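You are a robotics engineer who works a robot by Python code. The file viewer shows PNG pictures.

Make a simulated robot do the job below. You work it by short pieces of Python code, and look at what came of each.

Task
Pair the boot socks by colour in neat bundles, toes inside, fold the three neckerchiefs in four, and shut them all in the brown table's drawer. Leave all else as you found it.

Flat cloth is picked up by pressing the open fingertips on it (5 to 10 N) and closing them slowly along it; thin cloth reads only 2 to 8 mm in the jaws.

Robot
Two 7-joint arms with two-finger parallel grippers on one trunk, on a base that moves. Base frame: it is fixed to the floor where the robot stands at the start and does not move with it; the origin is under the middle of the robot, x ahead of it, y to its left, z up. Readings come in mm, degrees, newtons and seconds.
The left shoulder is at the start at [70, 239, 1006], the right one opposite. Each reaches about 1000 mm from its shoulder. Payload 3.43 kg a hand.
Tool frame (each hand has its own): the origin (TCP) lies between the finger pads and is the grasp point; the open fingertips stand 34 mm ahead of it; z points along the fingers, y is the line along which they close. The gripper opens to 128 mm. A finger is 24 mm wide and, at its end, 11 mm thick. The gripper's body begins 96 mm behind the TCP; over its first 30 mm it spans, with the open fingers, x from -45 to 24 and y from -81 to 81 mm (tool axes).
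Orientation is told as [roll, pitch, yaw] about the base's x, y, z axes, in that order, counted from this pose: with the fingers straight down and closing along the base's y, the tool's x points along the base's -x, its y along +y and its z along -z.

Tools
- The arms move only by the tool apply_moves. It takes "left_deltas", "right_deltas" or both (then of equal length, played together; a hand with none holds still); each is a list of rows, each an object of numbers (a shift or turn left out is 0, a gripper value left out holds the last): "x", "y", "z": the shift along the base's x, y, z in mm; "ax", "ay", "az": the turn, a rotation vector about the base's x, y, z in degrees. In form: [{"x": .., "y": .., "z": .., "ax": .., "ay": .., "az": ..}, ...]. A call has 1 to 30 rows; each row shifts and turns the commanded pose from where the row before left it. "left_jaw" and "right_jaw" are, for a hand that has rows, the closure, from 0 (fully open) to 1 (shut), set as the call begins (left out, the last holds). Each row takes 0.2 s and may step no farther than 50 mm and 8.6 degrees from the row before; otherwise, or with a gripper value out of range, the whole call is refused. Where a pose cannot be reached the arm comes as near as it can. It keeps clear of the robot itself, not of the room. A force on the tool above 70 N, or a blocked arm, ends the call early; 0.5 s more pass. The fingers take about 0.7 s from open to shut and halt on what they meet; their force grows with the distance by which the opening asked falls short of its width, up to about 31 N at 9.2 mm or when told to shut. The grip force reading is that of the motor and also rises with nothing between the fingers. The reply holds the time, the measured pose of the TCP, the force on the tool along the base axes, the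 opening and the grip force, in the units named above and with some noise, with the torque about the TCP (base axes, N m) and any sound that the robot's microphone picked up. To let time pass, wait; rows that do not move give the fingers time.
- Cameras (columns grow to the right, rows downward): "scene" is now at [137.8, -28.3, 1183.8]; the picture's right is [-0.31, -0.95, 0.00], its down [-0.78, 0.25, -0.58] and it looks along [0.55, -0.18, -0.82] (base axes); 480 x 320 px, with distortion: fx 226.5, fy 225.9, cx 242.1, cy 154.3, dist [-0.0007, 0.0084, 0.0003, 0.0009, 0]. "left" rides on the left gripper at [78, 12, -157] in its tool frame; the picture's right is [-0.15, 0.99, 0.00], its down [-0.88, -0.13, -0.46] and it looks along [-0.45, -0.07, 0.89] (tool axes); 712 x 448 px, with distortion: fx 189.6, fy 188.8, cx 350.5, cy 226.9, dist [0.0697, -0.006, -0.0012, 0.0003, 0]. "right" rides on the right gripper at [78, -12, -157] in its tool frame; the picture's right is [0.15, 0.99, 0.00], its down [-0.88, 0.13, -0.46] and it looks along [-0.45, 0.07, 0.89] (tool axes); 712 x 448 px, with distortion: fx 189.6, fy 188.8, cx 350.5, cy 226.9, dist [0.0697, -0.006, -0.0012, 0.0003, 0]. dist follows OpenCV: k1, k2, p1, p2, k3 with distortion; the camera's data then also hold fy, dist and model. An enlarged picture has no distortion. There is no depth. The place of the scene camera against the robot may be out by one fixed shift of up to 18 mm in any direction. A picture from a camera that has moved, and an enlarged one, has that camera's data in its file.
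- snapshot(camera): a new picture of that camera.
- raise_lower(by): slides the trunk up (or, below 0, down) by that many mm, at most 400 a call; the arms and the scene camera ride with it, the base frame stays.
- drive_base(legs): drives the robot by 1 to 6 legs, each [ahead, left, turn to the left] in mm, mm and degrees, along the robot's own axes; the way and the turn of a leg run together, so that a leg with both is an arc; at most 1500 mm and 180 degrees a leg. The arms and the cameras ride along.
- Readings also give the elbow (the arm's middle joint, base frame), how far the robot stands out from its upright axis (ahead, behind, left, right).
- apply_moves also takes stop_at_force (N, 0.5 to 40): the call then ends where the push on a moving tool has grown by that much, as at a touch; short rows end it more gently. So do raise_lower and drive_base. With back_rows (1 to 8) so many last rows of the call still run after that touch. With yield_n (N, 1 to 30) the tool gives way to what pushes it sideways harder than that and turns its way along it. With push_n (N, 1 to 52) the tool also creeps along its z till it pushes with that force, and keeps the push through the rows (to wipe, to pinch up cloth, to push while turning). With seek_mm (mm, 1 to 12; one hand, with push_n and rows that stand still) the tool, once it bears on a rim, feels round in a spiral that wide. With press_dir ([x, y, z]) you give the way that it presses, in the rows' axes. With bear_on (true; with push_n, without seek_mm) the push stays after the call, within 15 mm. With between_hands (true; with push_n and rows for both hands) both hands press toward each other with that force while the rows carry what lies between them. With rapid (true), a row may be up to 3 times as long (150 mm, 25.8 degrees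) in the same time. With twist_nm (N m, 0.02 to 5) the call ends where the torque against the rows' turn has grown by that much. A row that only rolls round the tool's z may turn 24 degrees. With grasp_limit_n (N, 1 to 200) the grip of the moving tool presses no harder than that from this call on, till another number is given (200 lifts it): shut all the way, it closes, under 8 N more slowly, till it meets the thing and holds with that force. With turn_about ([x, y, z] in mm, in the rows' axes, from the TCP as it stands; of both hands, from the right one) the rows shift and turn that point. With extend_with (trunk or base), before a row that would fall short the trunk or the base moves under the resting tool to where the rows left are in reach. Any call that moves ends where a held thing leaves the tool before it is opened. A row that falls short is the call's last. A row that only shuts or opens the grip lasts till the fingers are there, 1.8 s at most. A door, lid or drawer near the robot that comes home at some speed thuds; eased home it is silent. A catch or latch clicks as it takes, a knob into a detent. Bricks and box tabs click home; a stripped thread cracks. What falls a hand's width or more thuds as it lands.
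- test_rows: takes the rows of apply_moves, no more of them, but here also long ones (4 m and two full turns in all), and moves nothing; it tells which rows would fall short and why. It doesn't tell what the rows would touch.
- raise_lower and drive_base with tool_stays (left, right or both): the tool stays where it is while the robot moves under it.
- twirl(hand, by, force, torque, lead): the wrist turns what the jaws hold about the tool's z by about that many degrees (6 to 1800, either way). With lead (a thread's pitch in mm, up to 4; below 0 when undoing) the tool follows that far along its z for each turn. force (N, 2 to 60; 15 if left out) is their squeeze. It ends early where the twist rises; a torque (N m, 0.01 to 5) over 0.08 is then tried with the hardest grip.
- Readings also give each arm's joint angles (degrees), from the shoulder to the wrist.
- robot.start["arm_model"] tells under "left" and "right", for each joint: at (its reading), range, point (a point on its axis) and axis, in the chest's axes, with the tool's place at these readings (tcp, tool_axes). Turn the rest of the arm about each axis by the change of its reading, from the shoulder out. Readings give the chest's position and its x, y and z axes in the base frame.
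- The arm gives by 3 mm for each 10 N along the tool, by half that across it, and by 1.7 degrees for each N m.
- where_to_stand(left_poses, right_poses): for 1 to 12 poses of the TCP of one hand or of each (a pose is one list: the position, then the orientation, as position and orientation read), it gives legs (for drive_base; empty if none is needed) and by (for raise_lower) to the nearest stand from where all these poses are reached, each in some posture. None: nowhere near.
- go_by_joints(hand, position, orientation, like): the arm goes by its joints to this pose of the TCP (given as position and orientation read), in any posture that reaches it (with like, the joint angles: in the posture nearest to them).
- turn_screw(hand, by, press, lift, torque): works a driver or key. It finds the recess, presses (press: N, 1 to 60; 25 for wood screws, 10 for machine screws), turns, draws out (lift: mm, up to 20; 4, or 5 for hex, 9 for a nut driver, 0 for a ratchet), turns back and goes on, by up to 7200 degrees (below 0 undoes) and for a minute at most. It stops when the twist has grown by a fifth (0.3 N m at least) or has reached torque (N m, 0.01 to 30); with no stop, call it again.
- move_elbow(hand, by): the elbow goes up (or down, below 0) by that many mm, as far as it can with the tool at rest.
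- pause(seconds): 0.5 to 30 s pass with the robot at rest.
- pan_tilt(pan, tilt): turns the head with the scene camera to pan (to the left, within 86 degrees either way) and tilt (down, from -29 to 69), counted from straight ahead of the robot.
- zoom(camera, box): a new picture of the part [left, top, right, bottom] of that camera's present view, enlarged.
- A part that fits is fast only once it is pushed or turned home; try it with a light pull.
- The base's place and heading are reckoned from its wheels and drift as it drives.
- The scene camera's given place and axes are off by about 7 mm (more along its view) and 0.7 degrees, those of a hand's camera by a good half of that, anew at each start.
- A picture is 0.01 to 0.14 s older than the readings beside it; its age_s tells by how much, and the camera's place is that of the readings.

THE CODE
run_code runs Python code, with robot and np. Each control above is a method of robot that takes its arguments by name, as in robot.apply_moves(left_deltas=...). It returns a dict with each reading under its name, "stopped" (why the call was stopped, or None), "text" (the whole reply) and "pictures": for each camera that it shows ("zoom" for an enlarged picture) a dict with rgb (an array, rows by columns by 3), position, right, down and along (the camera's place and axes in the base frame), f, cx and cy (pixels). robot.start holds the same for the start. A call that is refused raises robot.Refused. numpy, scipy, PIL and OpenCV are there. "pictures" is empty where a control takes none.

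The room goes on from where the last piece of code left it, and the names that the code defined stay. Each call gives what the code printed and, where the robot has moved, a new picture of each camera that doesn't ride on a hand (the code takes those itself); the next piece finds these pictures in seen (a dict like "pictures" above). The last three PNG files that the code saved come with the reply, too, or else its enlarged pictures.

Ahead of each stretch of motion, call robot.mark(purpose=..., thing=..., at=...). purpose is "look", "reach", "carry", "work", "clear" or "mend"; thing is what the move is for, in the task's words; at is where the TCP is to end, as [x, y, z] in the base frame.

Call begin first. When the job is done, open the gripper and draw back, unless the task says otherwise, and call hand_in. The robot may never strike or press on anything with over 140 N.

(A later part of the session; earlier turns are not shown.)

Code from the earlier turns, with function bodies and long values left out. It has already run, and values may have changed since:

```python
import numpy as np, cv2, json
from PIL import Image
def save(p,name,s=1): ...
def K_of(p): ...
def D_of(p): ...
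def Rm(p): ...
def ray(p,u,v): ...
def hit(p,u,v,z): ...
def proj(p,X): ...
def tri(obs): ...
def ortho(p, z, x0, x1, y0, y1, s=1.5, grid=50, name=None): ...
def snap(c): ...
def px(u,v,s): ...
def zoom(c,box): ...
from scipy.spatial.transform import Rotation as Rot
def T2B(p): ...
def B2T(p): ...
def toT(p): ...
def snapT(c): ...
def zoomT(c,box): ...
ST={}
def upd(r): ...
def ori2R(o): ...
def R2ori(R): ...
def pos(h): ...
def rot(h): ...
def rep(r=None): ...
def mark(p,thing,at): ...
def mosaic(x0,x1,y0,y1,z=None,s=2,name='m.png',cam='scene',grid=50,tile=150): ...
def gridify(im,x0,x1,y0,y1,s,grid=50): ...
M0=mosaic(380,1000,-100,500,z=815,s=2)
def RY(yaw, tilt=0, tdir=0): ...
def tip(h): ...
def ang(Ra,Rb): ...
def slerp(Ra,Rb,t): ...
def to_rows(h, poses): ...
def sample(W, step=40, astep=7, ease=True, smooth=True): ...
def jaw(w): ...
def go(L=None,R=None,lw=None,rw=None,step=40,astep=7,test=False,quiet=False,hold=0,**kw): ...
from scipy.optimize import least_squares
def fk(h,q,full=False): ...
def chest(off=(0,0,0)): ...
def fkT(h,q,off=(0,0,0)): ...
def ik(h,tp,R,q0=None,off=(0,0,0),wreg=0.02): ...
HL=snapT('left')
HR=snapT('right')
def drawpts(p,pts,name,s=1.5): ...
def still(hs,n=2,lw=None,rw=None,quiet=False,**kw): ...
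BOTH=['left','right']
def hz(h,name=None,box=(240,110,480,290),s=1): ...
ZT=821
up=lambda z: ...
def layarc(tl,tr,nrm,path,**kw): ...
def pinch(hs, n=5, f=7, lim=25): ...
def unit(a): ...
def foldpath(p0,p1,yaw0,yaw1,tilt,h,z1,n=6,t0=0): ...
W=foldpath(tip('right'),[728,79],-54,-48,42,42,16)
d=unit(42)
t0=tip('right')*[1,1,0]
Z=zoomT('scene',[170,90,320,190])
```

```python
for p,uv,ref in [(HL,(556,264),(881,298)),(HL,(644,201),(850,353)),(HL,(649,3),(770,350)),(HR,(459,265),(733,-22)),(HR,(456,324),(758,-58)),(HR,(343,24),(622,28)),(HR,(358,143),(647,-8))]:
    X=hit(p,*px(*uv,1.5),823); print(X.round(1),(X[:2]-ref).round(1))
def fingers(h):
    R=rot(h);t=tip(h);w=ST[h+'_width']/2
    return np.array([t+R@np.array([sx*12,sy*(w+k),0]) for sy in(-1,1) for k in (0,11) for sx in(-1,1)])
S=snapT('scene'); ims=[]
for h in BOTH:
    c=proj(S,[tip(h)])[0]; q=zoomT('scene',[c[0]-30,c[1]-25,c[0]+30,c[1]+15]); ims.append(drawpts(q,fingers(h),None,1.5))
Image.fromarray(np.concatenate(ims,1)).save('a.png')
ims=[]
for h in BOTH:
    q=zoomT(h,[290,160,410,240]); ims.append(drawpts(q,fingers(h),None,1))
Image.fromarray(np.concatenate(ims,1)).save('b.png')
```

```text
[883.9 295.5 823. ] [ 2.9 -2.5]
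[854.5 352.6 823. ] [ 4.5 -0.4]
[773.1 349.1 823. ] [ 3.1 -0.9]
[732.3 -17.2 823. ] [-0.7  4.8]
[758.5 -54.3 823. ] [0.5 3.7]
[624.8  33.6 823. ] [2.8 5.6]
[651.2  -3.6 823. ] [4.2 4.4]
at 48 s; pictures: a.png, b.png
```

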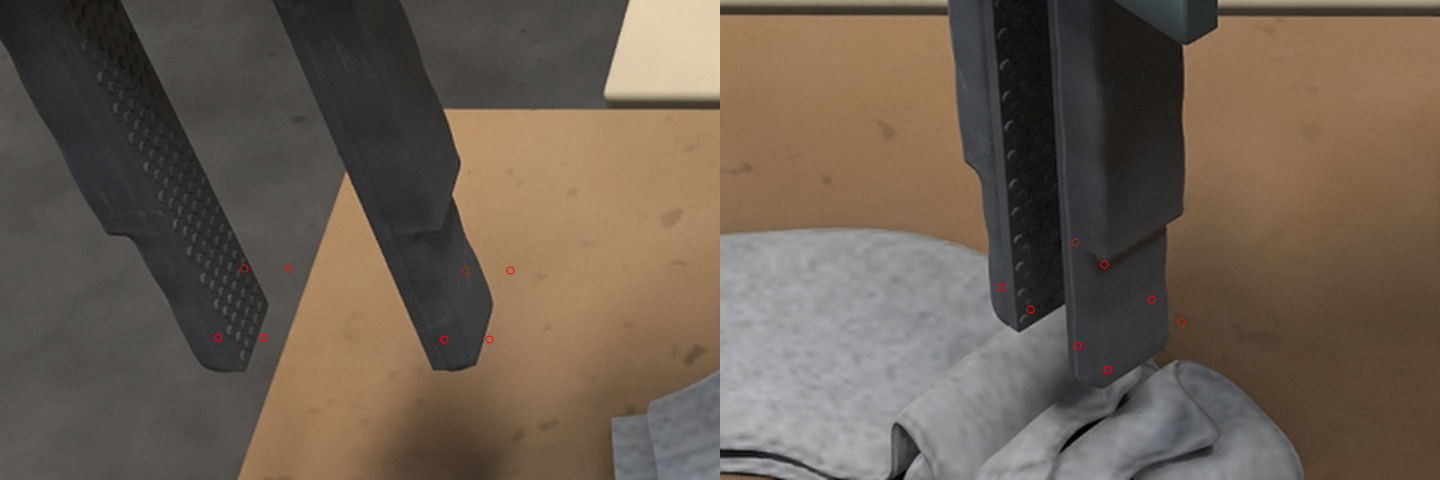

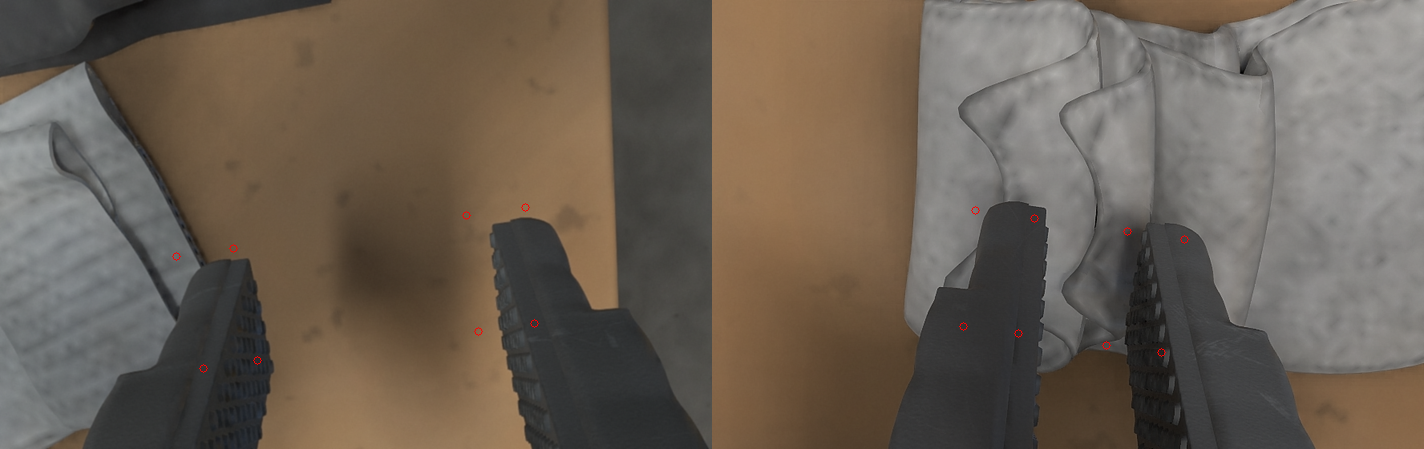

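```python
CAL={'left':np.array([-3.8,-2.0,0,0,0,0]),'right':np.array([-3.0,1.6,0,0,0,0]),'scene':np.zeros(6)}
def corr(p,c):
    q=dict(p); R=Rm(p); q['position']=p['position']+R@c[:3]
    R2=R@Rot.from_rotvec(np.radians(c[3:])).as_matrix(); q['right'],q['down'],q['along']=R2.T
    return q
data=[]
for p,h,uv,ref in [(HL,'left',(556,264),(881,298)),(HL,'left',(644,201),(850,353)),(HL,'left',(649,3),(770,350)),(HR,'right',(459,265),(733,-22)),(HR,'right',(456,324),(758,-58)),(HR,'right',(343,24),(622,28)),(HR,'right',(358,143),(647,-8))]:
    X=hit(corr(p,CAL[h]),*px(*uv,1.5),823); data.append((M0['p'],X,proj(M0['p'],[[*ref,815]])[0],1))
for h,d in (('left',(-16,34)),('right',(-10,20))):
    c=proj(S,[tip(h)])[0]; q=zoomT('scene',[c[0]-30,c[1]-25,c[0]+30,c[1]+15]); k=q['f']/S['f']*1.5
    data.append((S,tip(h),c+np.array(d)/k,2))
def f(c): return np.concatenate([w*(proj(corr(p,c),[X])[0]-uv)/0.5 for p,X,uv,w in data]+[c[:3]/10,c[3:]/0.7])
s=least_squares(f,np.zeros(6)); print(s.x.round(2),(s.fun[:-6]*.5).round(1)); CAL['scene']=s.x
def snapT(c): return corr(toT(snap(c)),CAL[c])
def zoomT(c,box): return corr(toT(zoom(c,box)),CAL[c])
M=mosaic(640,900,20,400,z=ZT+4,s=3)
ortho(zoomT('right',[200,60,520,300]),ZT+4,640,900,20,400,s=3,name='r.png');
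```

```text
[ 0.99 -6.37  3.83 -0.03  0.02  0.56] [ 0.3  0.2 -0.3  0.  -0.1  0.5 -0.1  0.3  0.3 -0.3 -0.5  0.1 -0.  -0.6
 -0.  -0.3  0.3  0.2]
at 48 s; pictures: m.png, r.png
```

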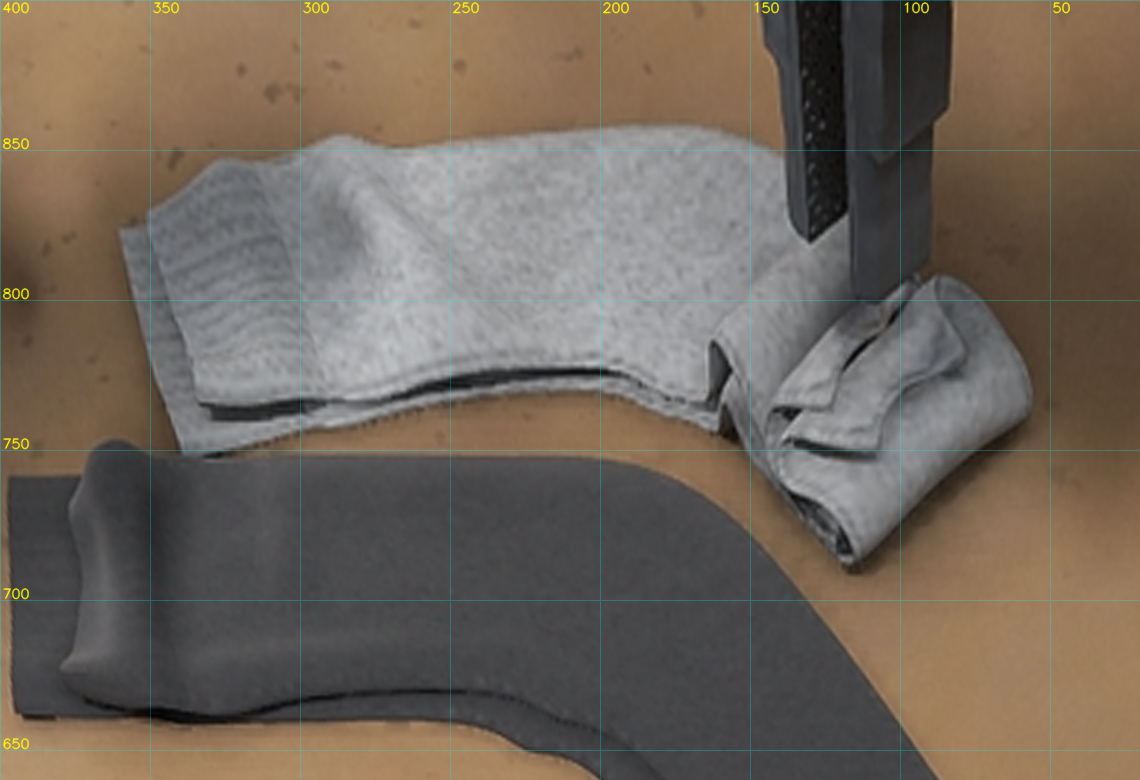

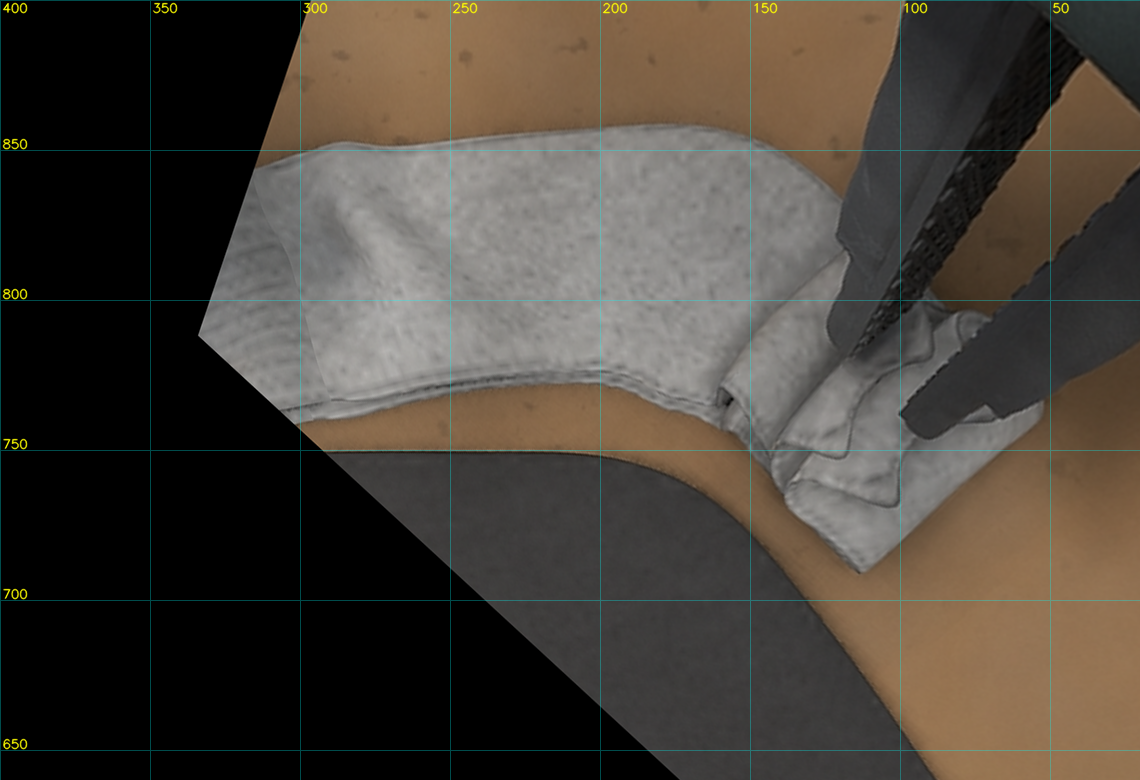

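```python
d=unit(41); c=np.array([735,83,0.])+d*11
mark('reach','folded toe end of the light boot socks',c+up(862))
Wl=[([780,260,895],RY(-20)),(c+up(880),RY(-49,12,41)),(c+up(845),RY(-49,12,41))]
Wr=[([700,-40,900],RY(-54)),([610,-190,900],RY(-54)),([610,-190,900],RY(-54))]
go(L=Wl,R=Wr,test=True)
go(L=Wl,R=Wr,lw=37,rw=45,quiet=True)
go(L=[(c+up(832),None)],push_n=6,hold=4)
print(tip('left'))
hz('left','l.png');Z=zoomT('scene',[170,90,320,190]);save(Z,'z.png',2)
```

```text
11 rows: every row is in reach
  > left joints allow a turn about the tool's z of: [210.0, -140.0]
left [739.   85.5 859.7] [ 12.3   0.1 -48.8] F [-1.4  0.6  5.9] w 37.1 g 0.0 q [87, 6, -100, 94, 76, -88, 41] elb [ 657.  384. 1155.]
right [ 610.4 -189.8  934.8] [ -0.1   0.  -54.1] F [ 0.5 -0.2 -0.4] w 45.4 g 0.0 q [110, 63, -117, 132, -89, 78, -59] elb [ 447. -478. 1246.]
t 53.1 chest [ 164.  126. 1185.] base [114.8, 173.6, 18.2]
[744.41940674  90.29532714 826.48050107]
at 53 s; pictures: scene, l.png, z.png
```

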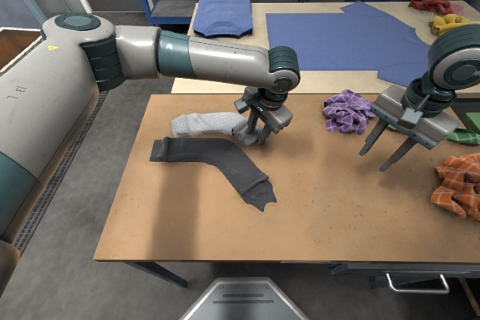

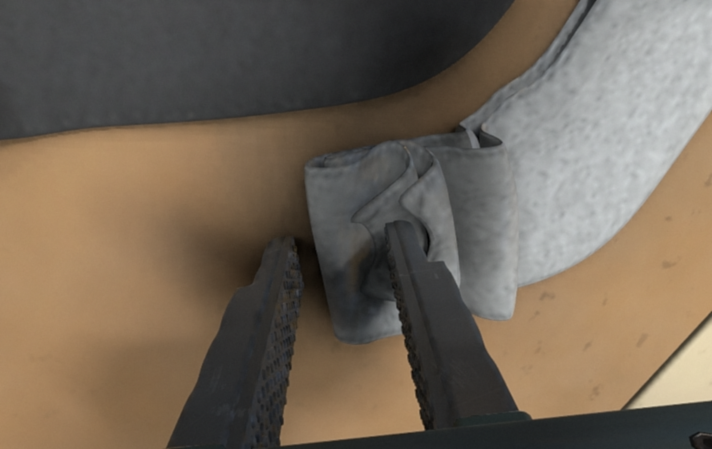

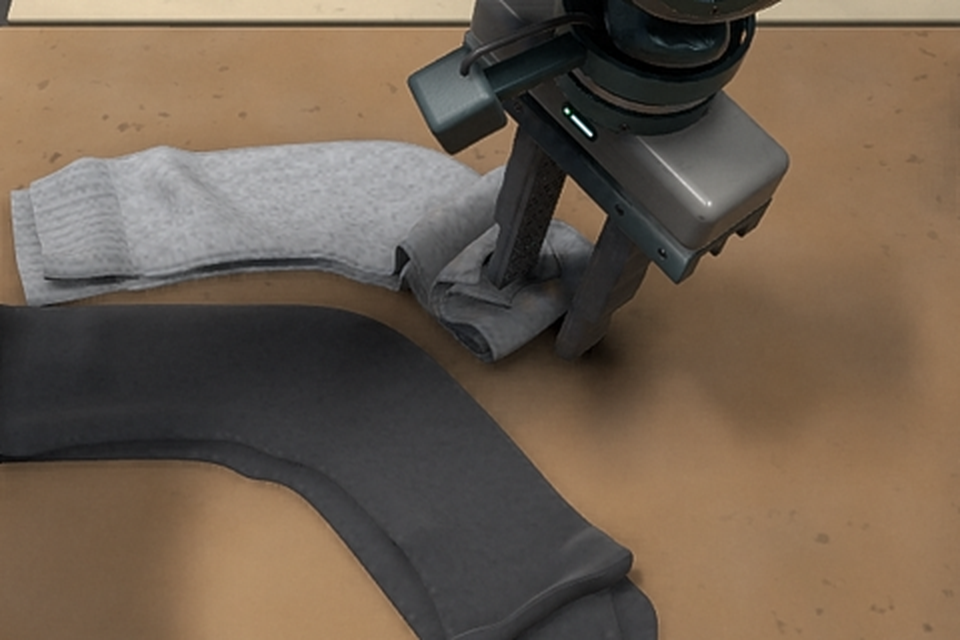

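```python
still(['left'],5,lw=0,push_n=6,grasp_limit_n=25)
print(tip('left'))
hz('left','l.png');Z=zoomT('scene',[170,90,320,190]);save(Z,'z.png',2)
```

```text
> left joints allow a turn about the tool's z of: [210.0, -140.0]
left [739.5  86.2 861. ] [ 12.6  -0.4 -48.8] F [-0.4  1.2  6.6] w 4.0 g 30.8 q [87, 6, -100, 95, 76, -88, 41] elb [ 656.  385. 1155.]
right [ 610.5 -189.7  934.9] [ -0.1   0.  -54.1] F [ 0.5 -0.2  0.3] w 45.4 g 0.0 q [110, 63, -117, 131, -89, 78, -59] elb [ 447. -478. 1246.]
t 55.8 chest [ 164.  126. 1185.] base [114.8, 173.6, 18.2]
[745.27117261  90.86190824 827.8196387 ]
at 56 s; pictures: scene, l.png, z.png
```

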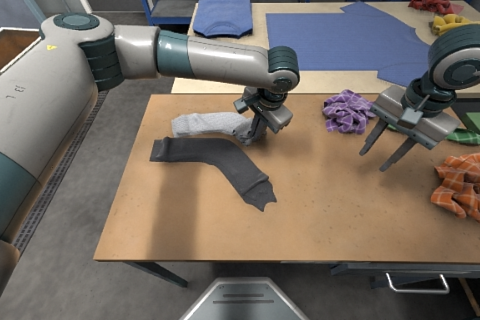

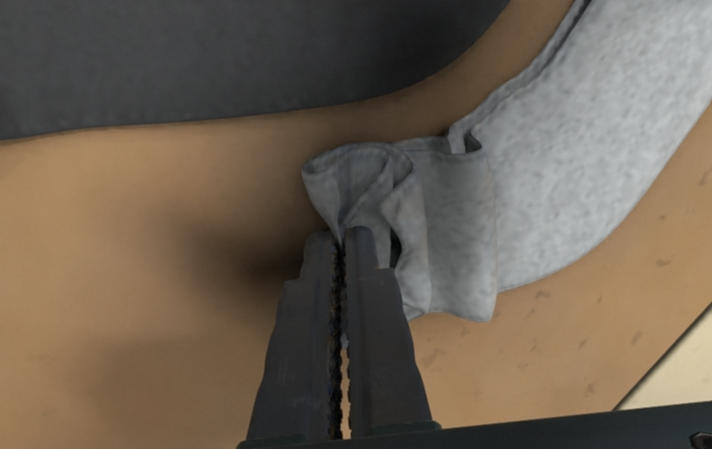

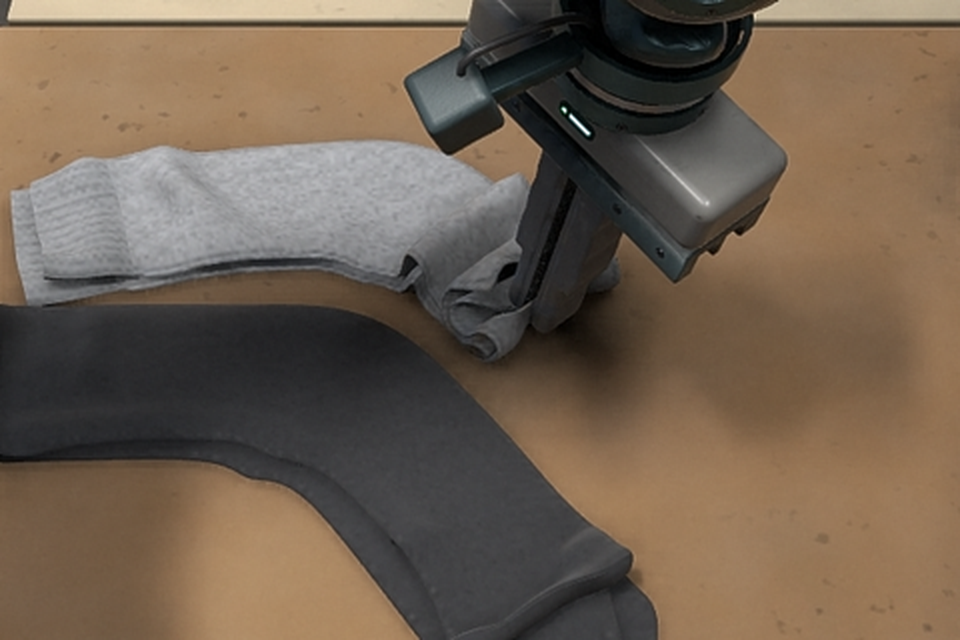

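```python
mark('work','light boot socks',[812,230,866])
W=[([752,97,865],RY(-47,4,41)),([778,122,900],RY(-33,10,237)),([802,160,900],RY(-17,24,253)),([811,193,872],RY(-6,35,264)),([812,208,841],RY(-2,40,268))]
go(L=W,test=True)
go(L=W,step=20,astep=7)
hz('left','l.png',box=(200,80,520,300));Z=zoomT('scene',[150,90,300,190]);save(Z,'z.png',2)
M=mosaic(640,900,20,400,z=ZT+4,s=3)
```

```text
12 rows: every row is in reach
  > left joints allow a turn about the tool's z of: [210.0, -140.0]
left [812.3 228.8 864.4] [-40.4   0.   -2.2] F [ 1.3 -3.2  2.6] w 3.6 g 30.7 q [68, 38, -75, 87, 104, -63, 37] elb [ 561.  606. 1056.]
right [ 610.8 -189.   934.7] [ -0.1   0.  -54.1] F [ 0.6 -0.3  0.2] w 45.4 g 0.1 q [110, 63, -117, 132, -89, 78, -59] elb [ 447. -478. 1245.]
t 59.8 chest [ 164.  128. 1185.] base [114.8, 173.6, 18.2]
at 60 s; pictures: scene, l.png, z.png, m.png
```

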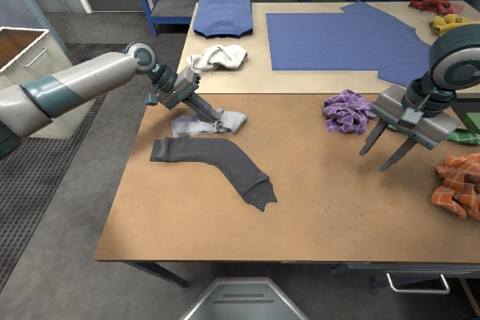

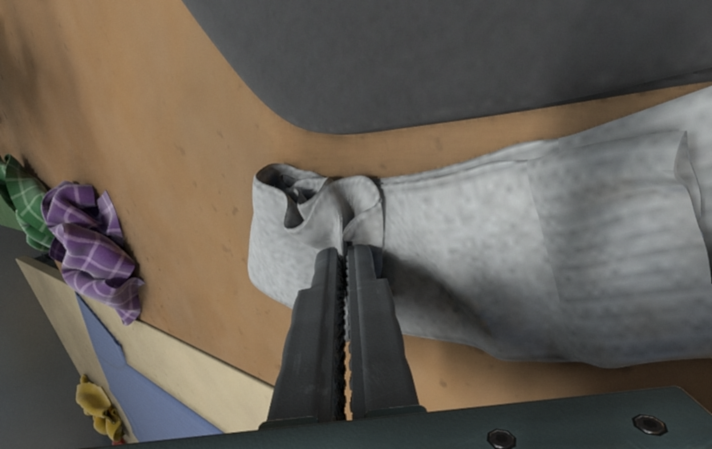

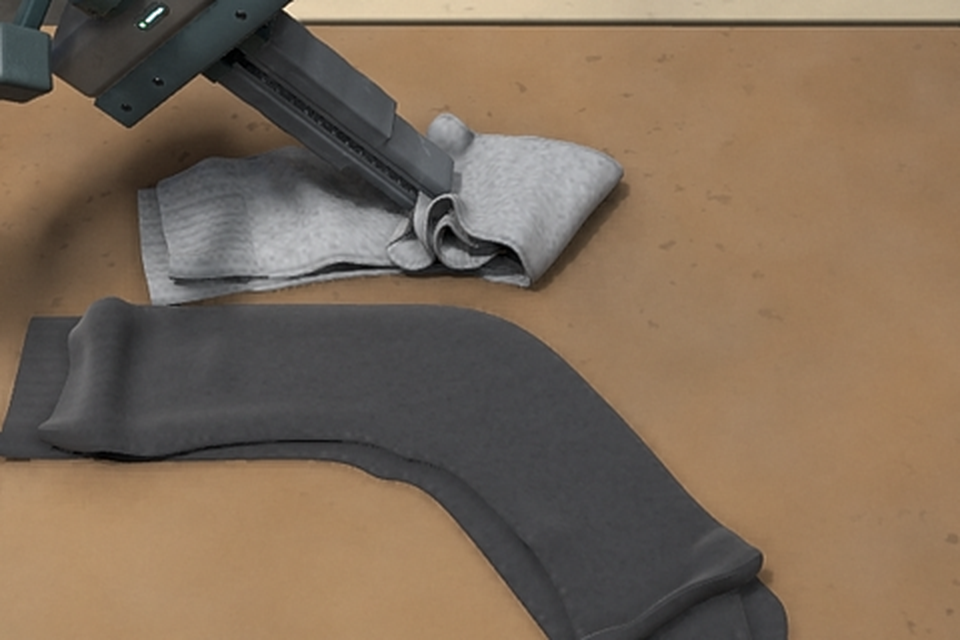

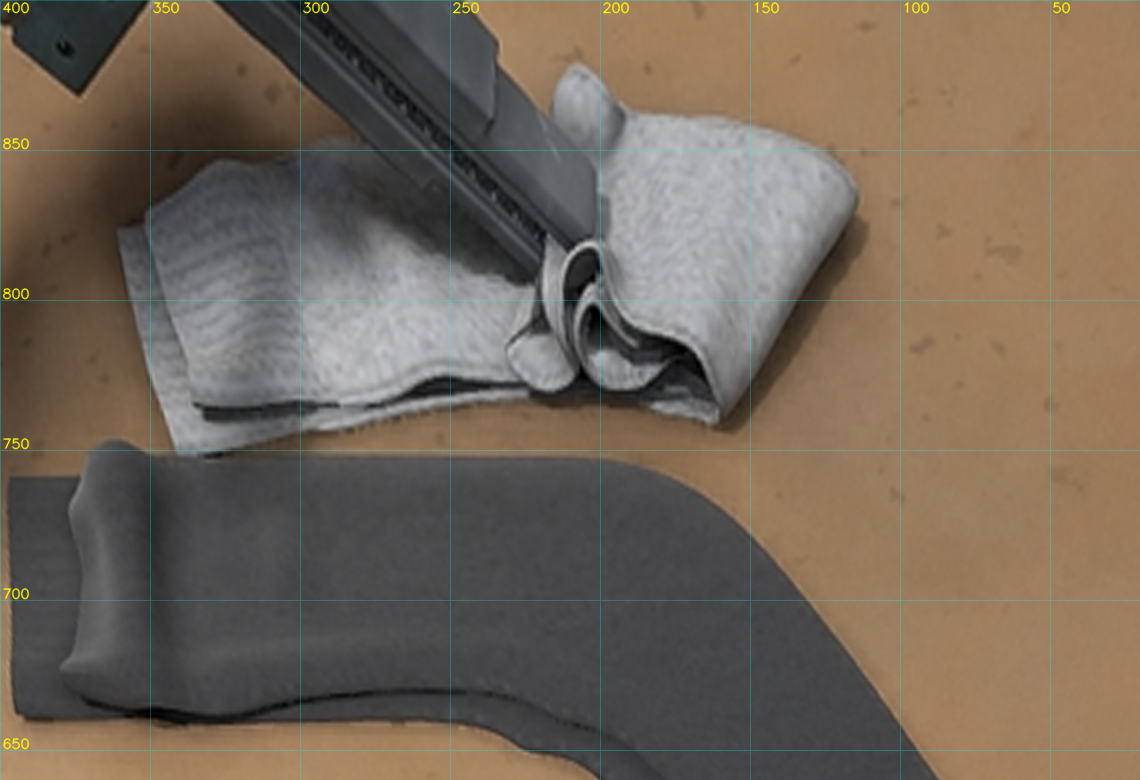

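```python
t0=tip('left');zax=rot('left')[:,2]
d=unit(-78); c=np.array([787,350,0.])+d*11
mark('reach','cuffs of the light boot socks',c+up(860))
go(L=[(t0+up(4)-zax*3,None)],lw=16,quiet=True,hold=1)
go(L=[(t0+up(10)-zax*40,None),(c+up(875),RY(10,10,-78)),(c+up(838),RY(12,5,-78))],lw=30,step=30)
hz('left','l.png',box=(200,80,520,300));Z=zoomT('scene',[150,90,300,190]);save(Z,'z.png',2)
M=mosaic(640,900,20,400,z=ZT+4,s=3)
```

```text
> left joints allow a turn about the tool's z of: [240.0, -100.0]
left [789.2 342.1 872.7] [-4.8 -0.  12. ] F [0.4 0.1 1.2] w 29.5 g 0.1 q [82, 41, -89, 98, 85, -82, 68] elb [ 569.  625. 1135.]
right [ 610.6 -189.   934.8] [ -0.1   0.  -54.1] F [ 0.6 -0.5  0.4] w 45.4 g 0.0 q [110, 63, -116, 132, -89, 78, -59] elb [ 447. -478. 1245.]
t 62.8 chest [ 164.  128. 1184.] base [114.8, 173.6, 18.2]
at 63 s; pictures: scene, l.png, z.png, m.png
```

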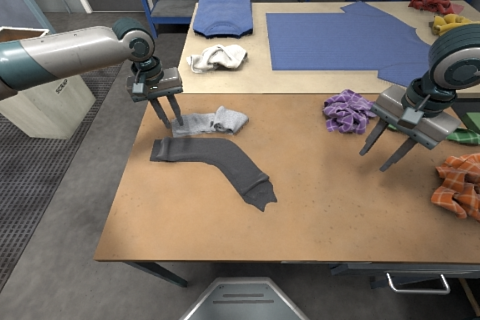

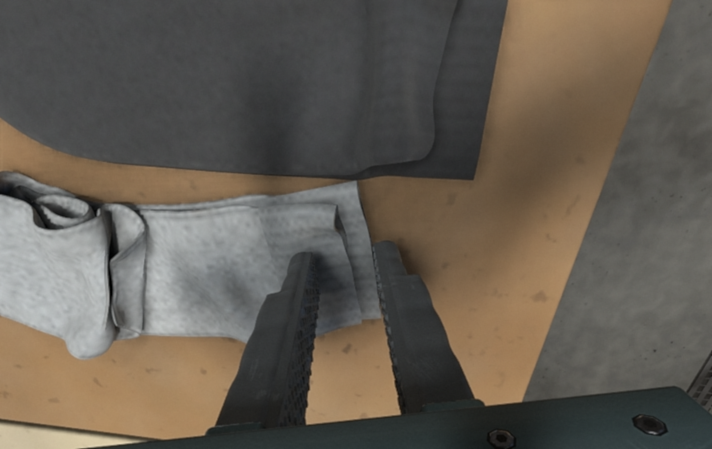

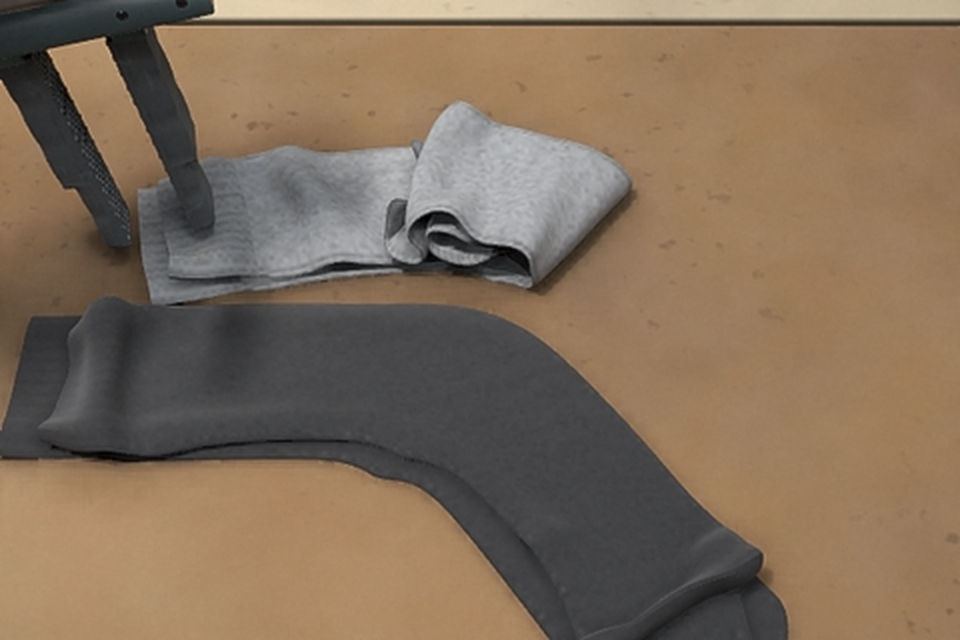

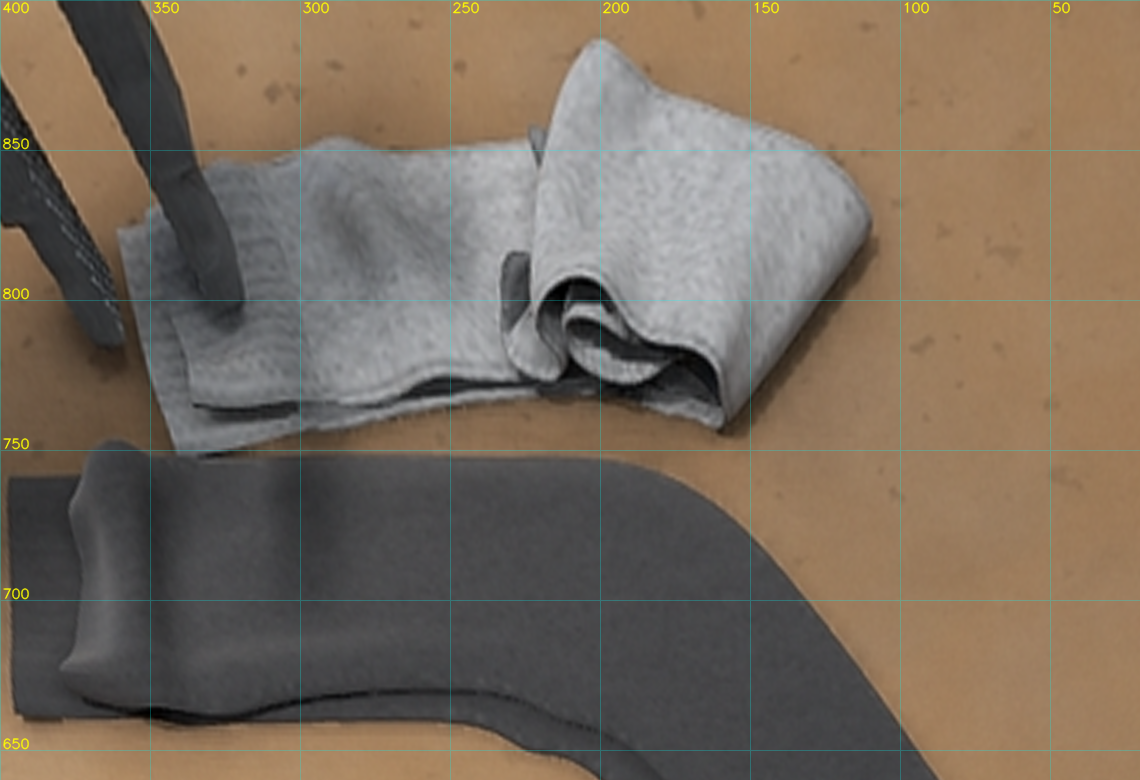

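```python
go(L=[(c+up(826),None)],push_n=6,hold=3,quiet=True); print(tip('left'),ST['left_force'])
still(['left'],5,lw=0,push_n=6,grasp_limit_n=25)
hz('left','l0.png')
assert ST['left_width']>2.5
mark('work','cuffs of the light boot socks',[812,150,880])
W=[([793,322,862],RY(10,-3,-80)),([802,280,900],RY(4,14,94)),([810,232,908],RY(-3,28,87)),([814,192,888],RY(-8,38,82)),([813,170,862],RY(-10,42,80))]
go(L=W,test=True)
go(L=W,step=20,astep=7)
hz('left','l.png',box=(200,80,520,300));Z=zoomT('scene',[150,90,300,190]);save(Z,'z.png',2)
```

```text
[788.82727026 338.33274264 824.02425993] [0.7, 0.5, 4.2]
  > left joints allow a turn about the tool's z of: [240.0, -100.0]
left [788.4 341.3 857.9] [-5.   0.  11.9] F [ 0.4 -0.4  5.9] w 5.4 g 29.5 q [80, 40, -89, 97, 84, -81, 68] elb [ 569.  624. 1127.]
right [ 610.6 -189.1  934.7] [ -0.1   0.  -54.1] F [ 0.3 -0.3 -0.3] w 45.4 g 0.0 q [110, 63, -117, 131, -89, 78, -59] elb [ 447. -478. 1245.]
t 69.7 chest [ 164.  127. 1184.] base [114.8, 173.6, 18.2]
9 rows: every row is in reach
  > left joints allow a turn about the tool's z of: [230.0, -110.0]
left [808.9 147.5 885. ] [41.8 -0.1 -9.8] F [-0.7  2.8 -1.3] w 5.0 g 28.7 q [94, -9, -118, 67, 86, -103, 64] elb [ 648.  279. 1194.]
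right [ 610.7 -189.4  934.7] [ -0.1   0.  -54.1] F [ 0.  -0.5  0.6] w 45.4 g 0.1 q [110, 63, -116, 132, -89, 78, -59] elb [ 447. -478. 1244.]
t 72.9 chest [ 165.  126. 1183.] base [114.8, 173.6, 18.2]
at 73 s; pictures: scene, l0.png, l.png, z.png
```

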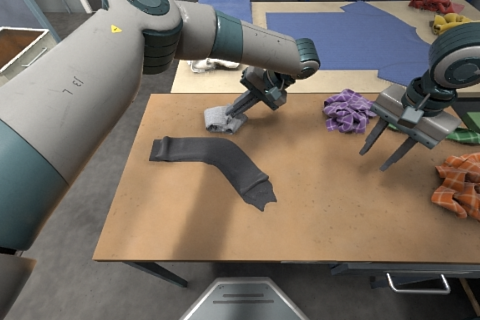

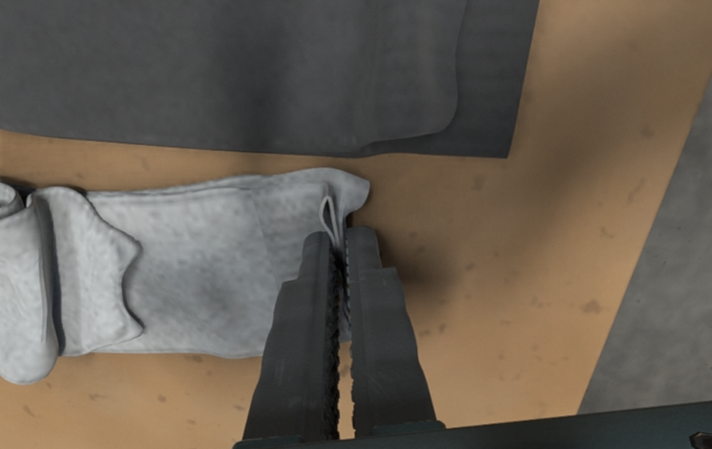

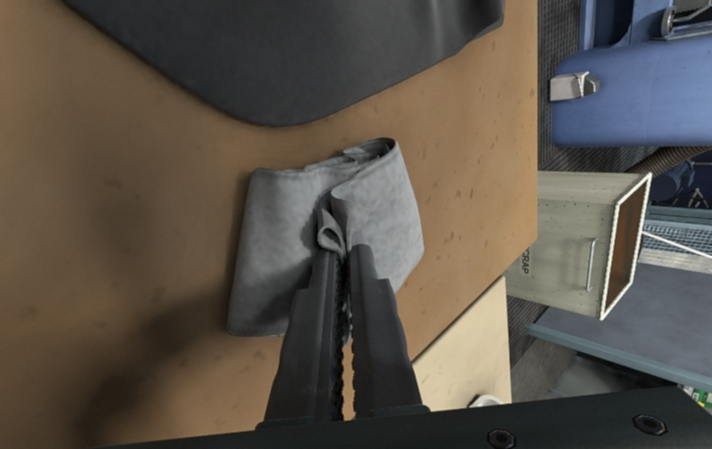

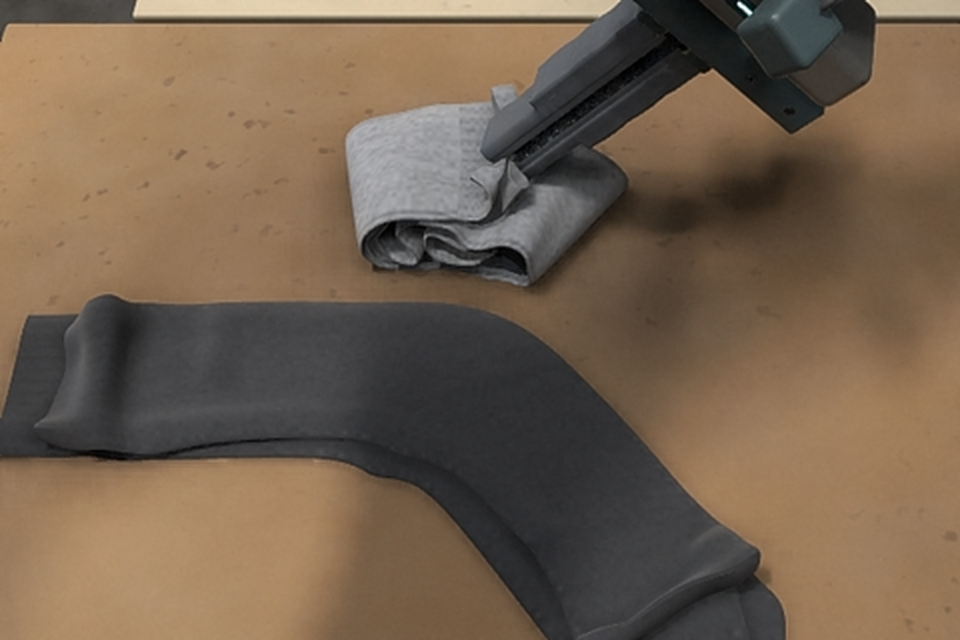

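```python
go(L=[([811,160,849],None)],step=10,quiet=True)
mark('clear','light sock bundle',[800,130,930])
t0=tip('left');zax=rot('left')[:,2]
go(L=[(t0+up(3)-zax*3,None)],lw=16,quiet=True,hold=1)
go(L=[(t0+up(6)-zax*35,None),([790,200,920],RY(-5,20,85)),([720,430,900],RY(0))],step=40)
Z=zoomT('scene',[150,90,300,220]);save(Z,'z.png',2)
M=mosaic(480,900,0,420,z=ZT+3,s=2.8)
```

```text
> left joints allow a turn about the tool's z of: [220.0, -110.0]
left [720.4 430.2 933.7] [-0.  -0.1 -0.1] F [ 0.7 -0.5  1.2] w 16.2 g 0.0 q [98, 53, -102, 111, 92, -82, 57] elb [ 507.  693. 1215.]
right [ 611.  -188.9  934.6] [ -0.1   0.  -54.1] F [ 0.2 -0.2  0.1] w 45.4 g 0.1 q [109, 63, -116, 131, -89, 78, -59] elb [ 447. -478. 1244.]
t 78.2 chest [ 164.  128. 1184.] base [114.8, 173.6, 18.2]
at 78 s; pictures: scene, z.png, m.png
```

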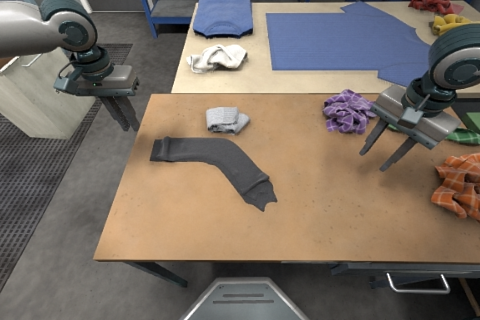

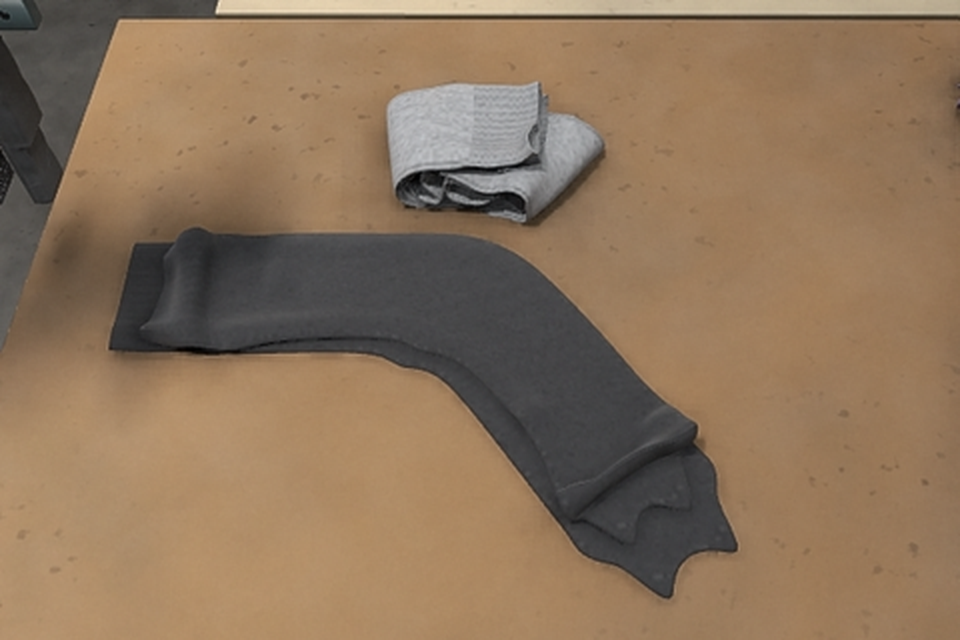

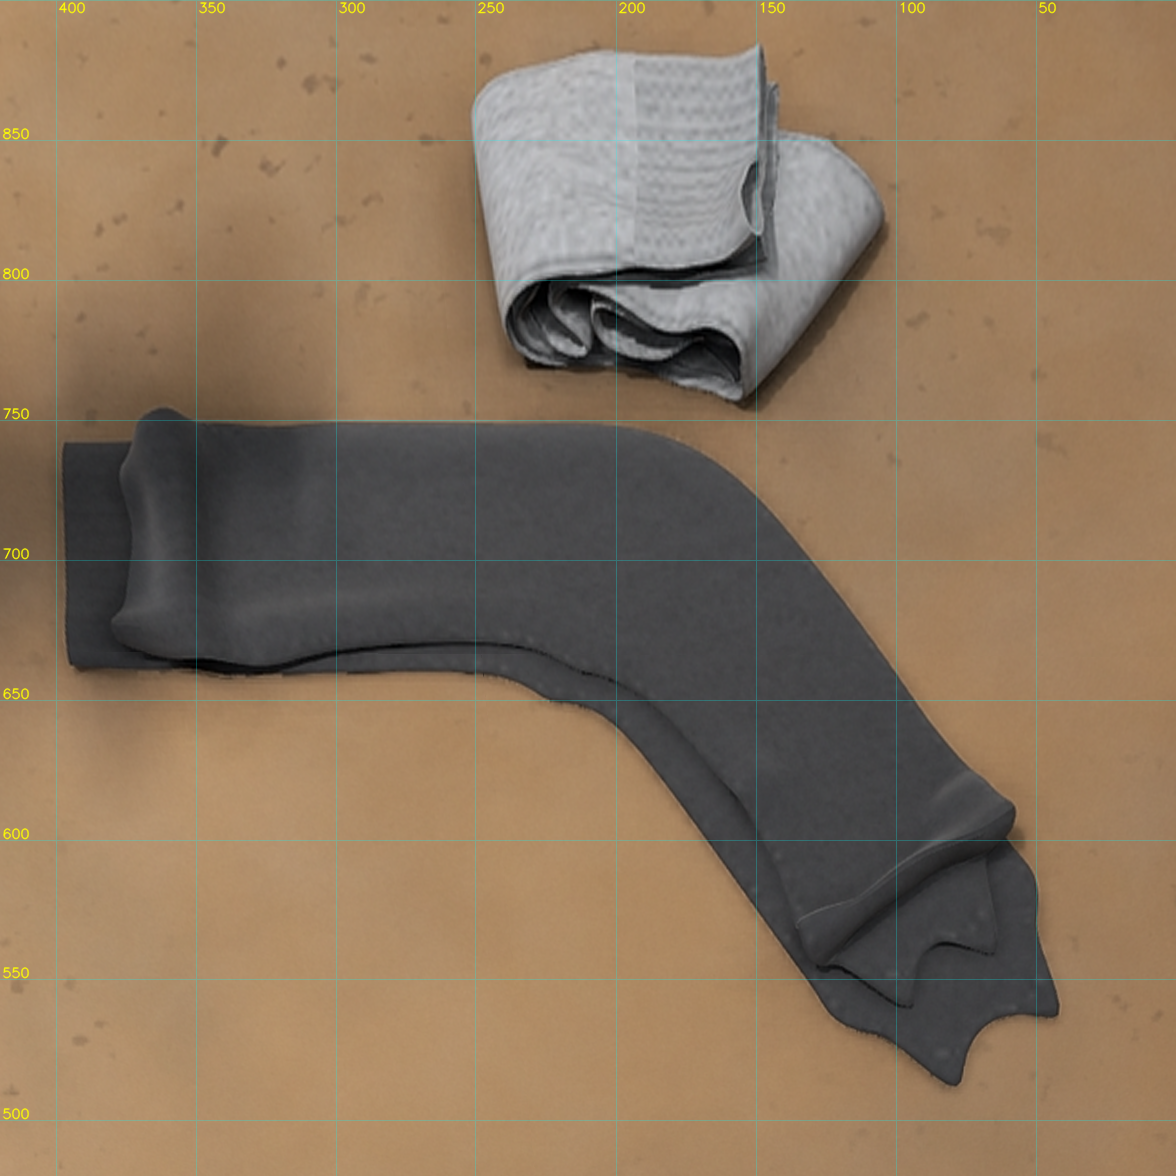

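```python
c=np.array([553,81.5,0.])
mark('reach','toes of the dark boot socks',c+up(858))
go(R=[([560,20,880],RY(-54,2,36)),(c+up(850),RY(-54,3,36)),(c+up(836),RY(-54,3,36))],rw=54,quiet=True)
go(R=[(c+up(827),None)],push_n=6,hold=4,quiet=True); print(tip('right'),ST['right_force'])
hz('right','r0.png')
still(['right'],5,rw=0,push_n=6,grasp_limit_n=25)
hz('right','r.png')
M=mosaic(480,900,0,420,z=ZT+3,s=2.4)
```

```text
[552.57131748  81.02203084 824.94680267] [-0.3, 0.0, 2.3]
  > right joints allow a turn about the tool's z of: [190.0, -180.0]
left [720.1 431.8 933.3] [0. 0. 0.] F [0.5 0.4 0.4] w 16.2 g 0.1 q [98, 53, -102, 111, 92, -82, 57] elb [ 507.  693. 1216.]
right [551.7  80.8 859.3] [  3.5  -0.2 -54.2] F [-0.8  0.1  7. ] w 4.3 g 31.3 q [94, 21, -112, 135, -106, 72, -9] elb [ 645. -230. 1204.]
t 88.6 chest [ 164.  129. 1185.] base [114.8, 173.6, 18.2]
at 89 s; pictures: scene, r0.png, r.png, m.png
```

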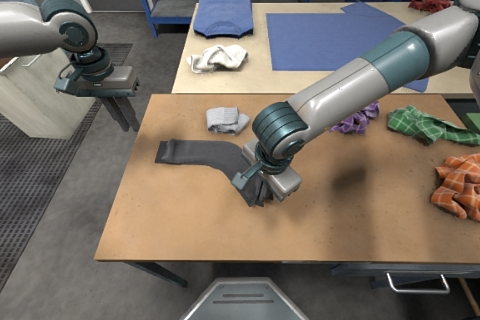

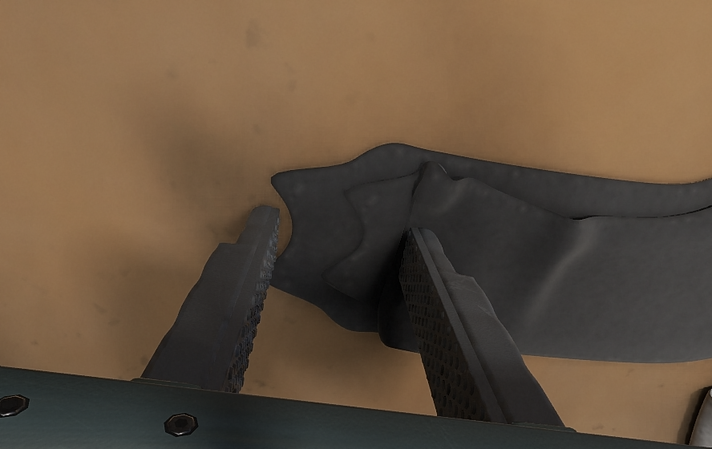

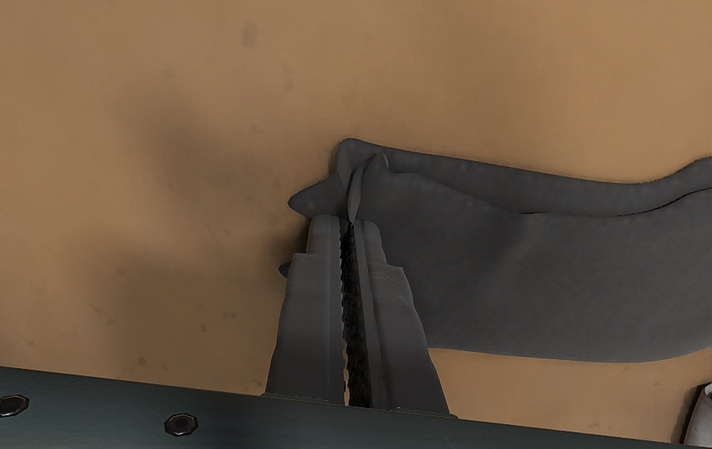

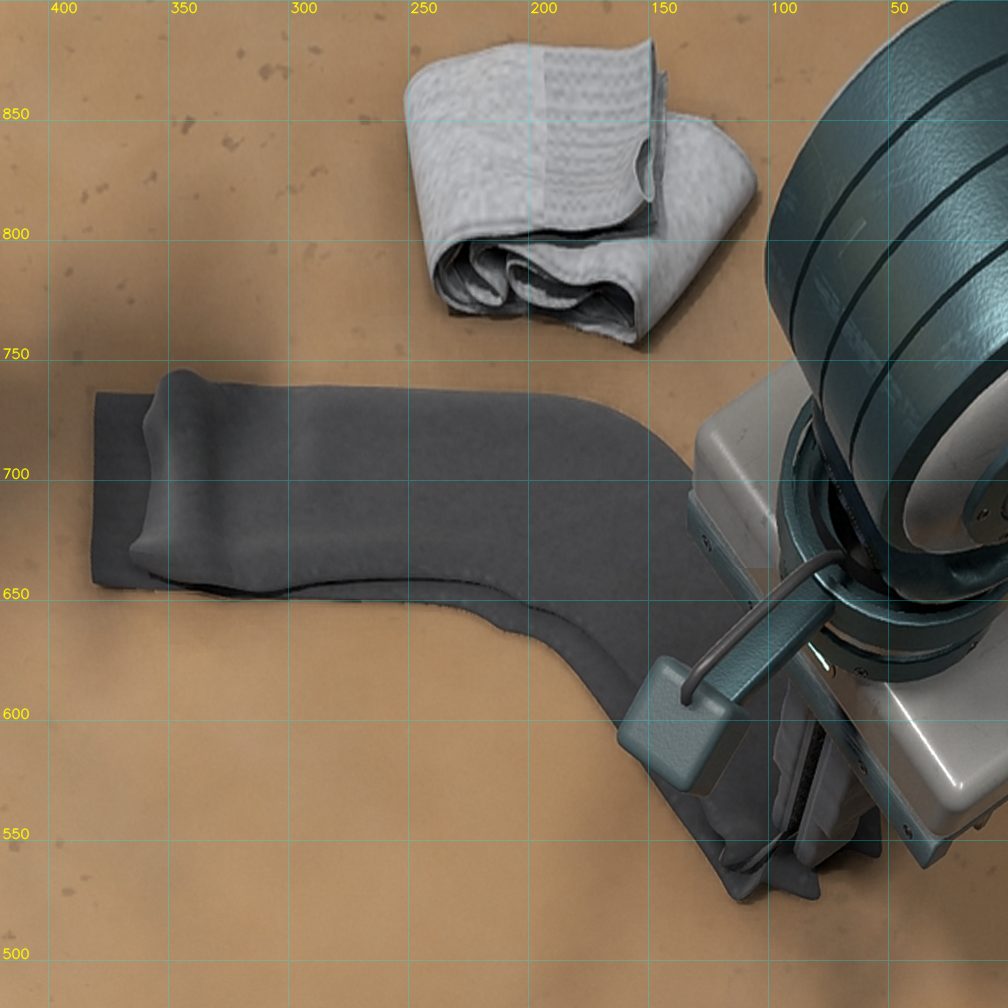

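```python
mark('work','toes of the dark boot socks',[652,153,865])
W=foldpath(tip('right'),[636,140],-54,-54,38,54,15,t0=-3)
go(R=W,step=18,astep=6,quiet=True)
hz('right','r0.png',box=(200,80,520,300));
mark('clear','toes of the dark boot socks',[600,-190,935])
t0=tip('right');zax=rot('right')[:,2]
go(R=[(t0+up(4)-zax*3,None)],rw=16,quiet=True,hold=1)
go(R=[(t0+up(8)-zax*35,None),([640,90,905],RY(-45,15,216)),([590,-190,910],RY(-20))],step=40)
Z=zoomT('scene',[150,110,300,220]);save(Z,'z.png',2)
M=mosaic(520,900,0,420,z=ZT+4,s=2.8)
```

```text
> right joints allow a turn about the tool's z of: [260.0, -80.0]
left [720.2 430.6 933.5] [0.1 0.  0. ] F [ 0.3 -0.1  1.2] w 16.2 g 0.0 q [98, 53, -102, 111, 92, -82, 57] elb [ 507.  693. 1215.]
right [ 589.6 -191.   944.4] [ -0.1   0.5 -20. ] F [ 0.2 -0.1 -0.2] w 15.8 g 0.2 q [105, 66, -109, 135, -89, 82, -92] elb [ 432. -489. 1227.]
t 95.5 chest [ 164.  128. 1184.] base [114.8, 173.6, 18.2]
at 96 s; pictures: scene, r0.png, z.png, m.png
```

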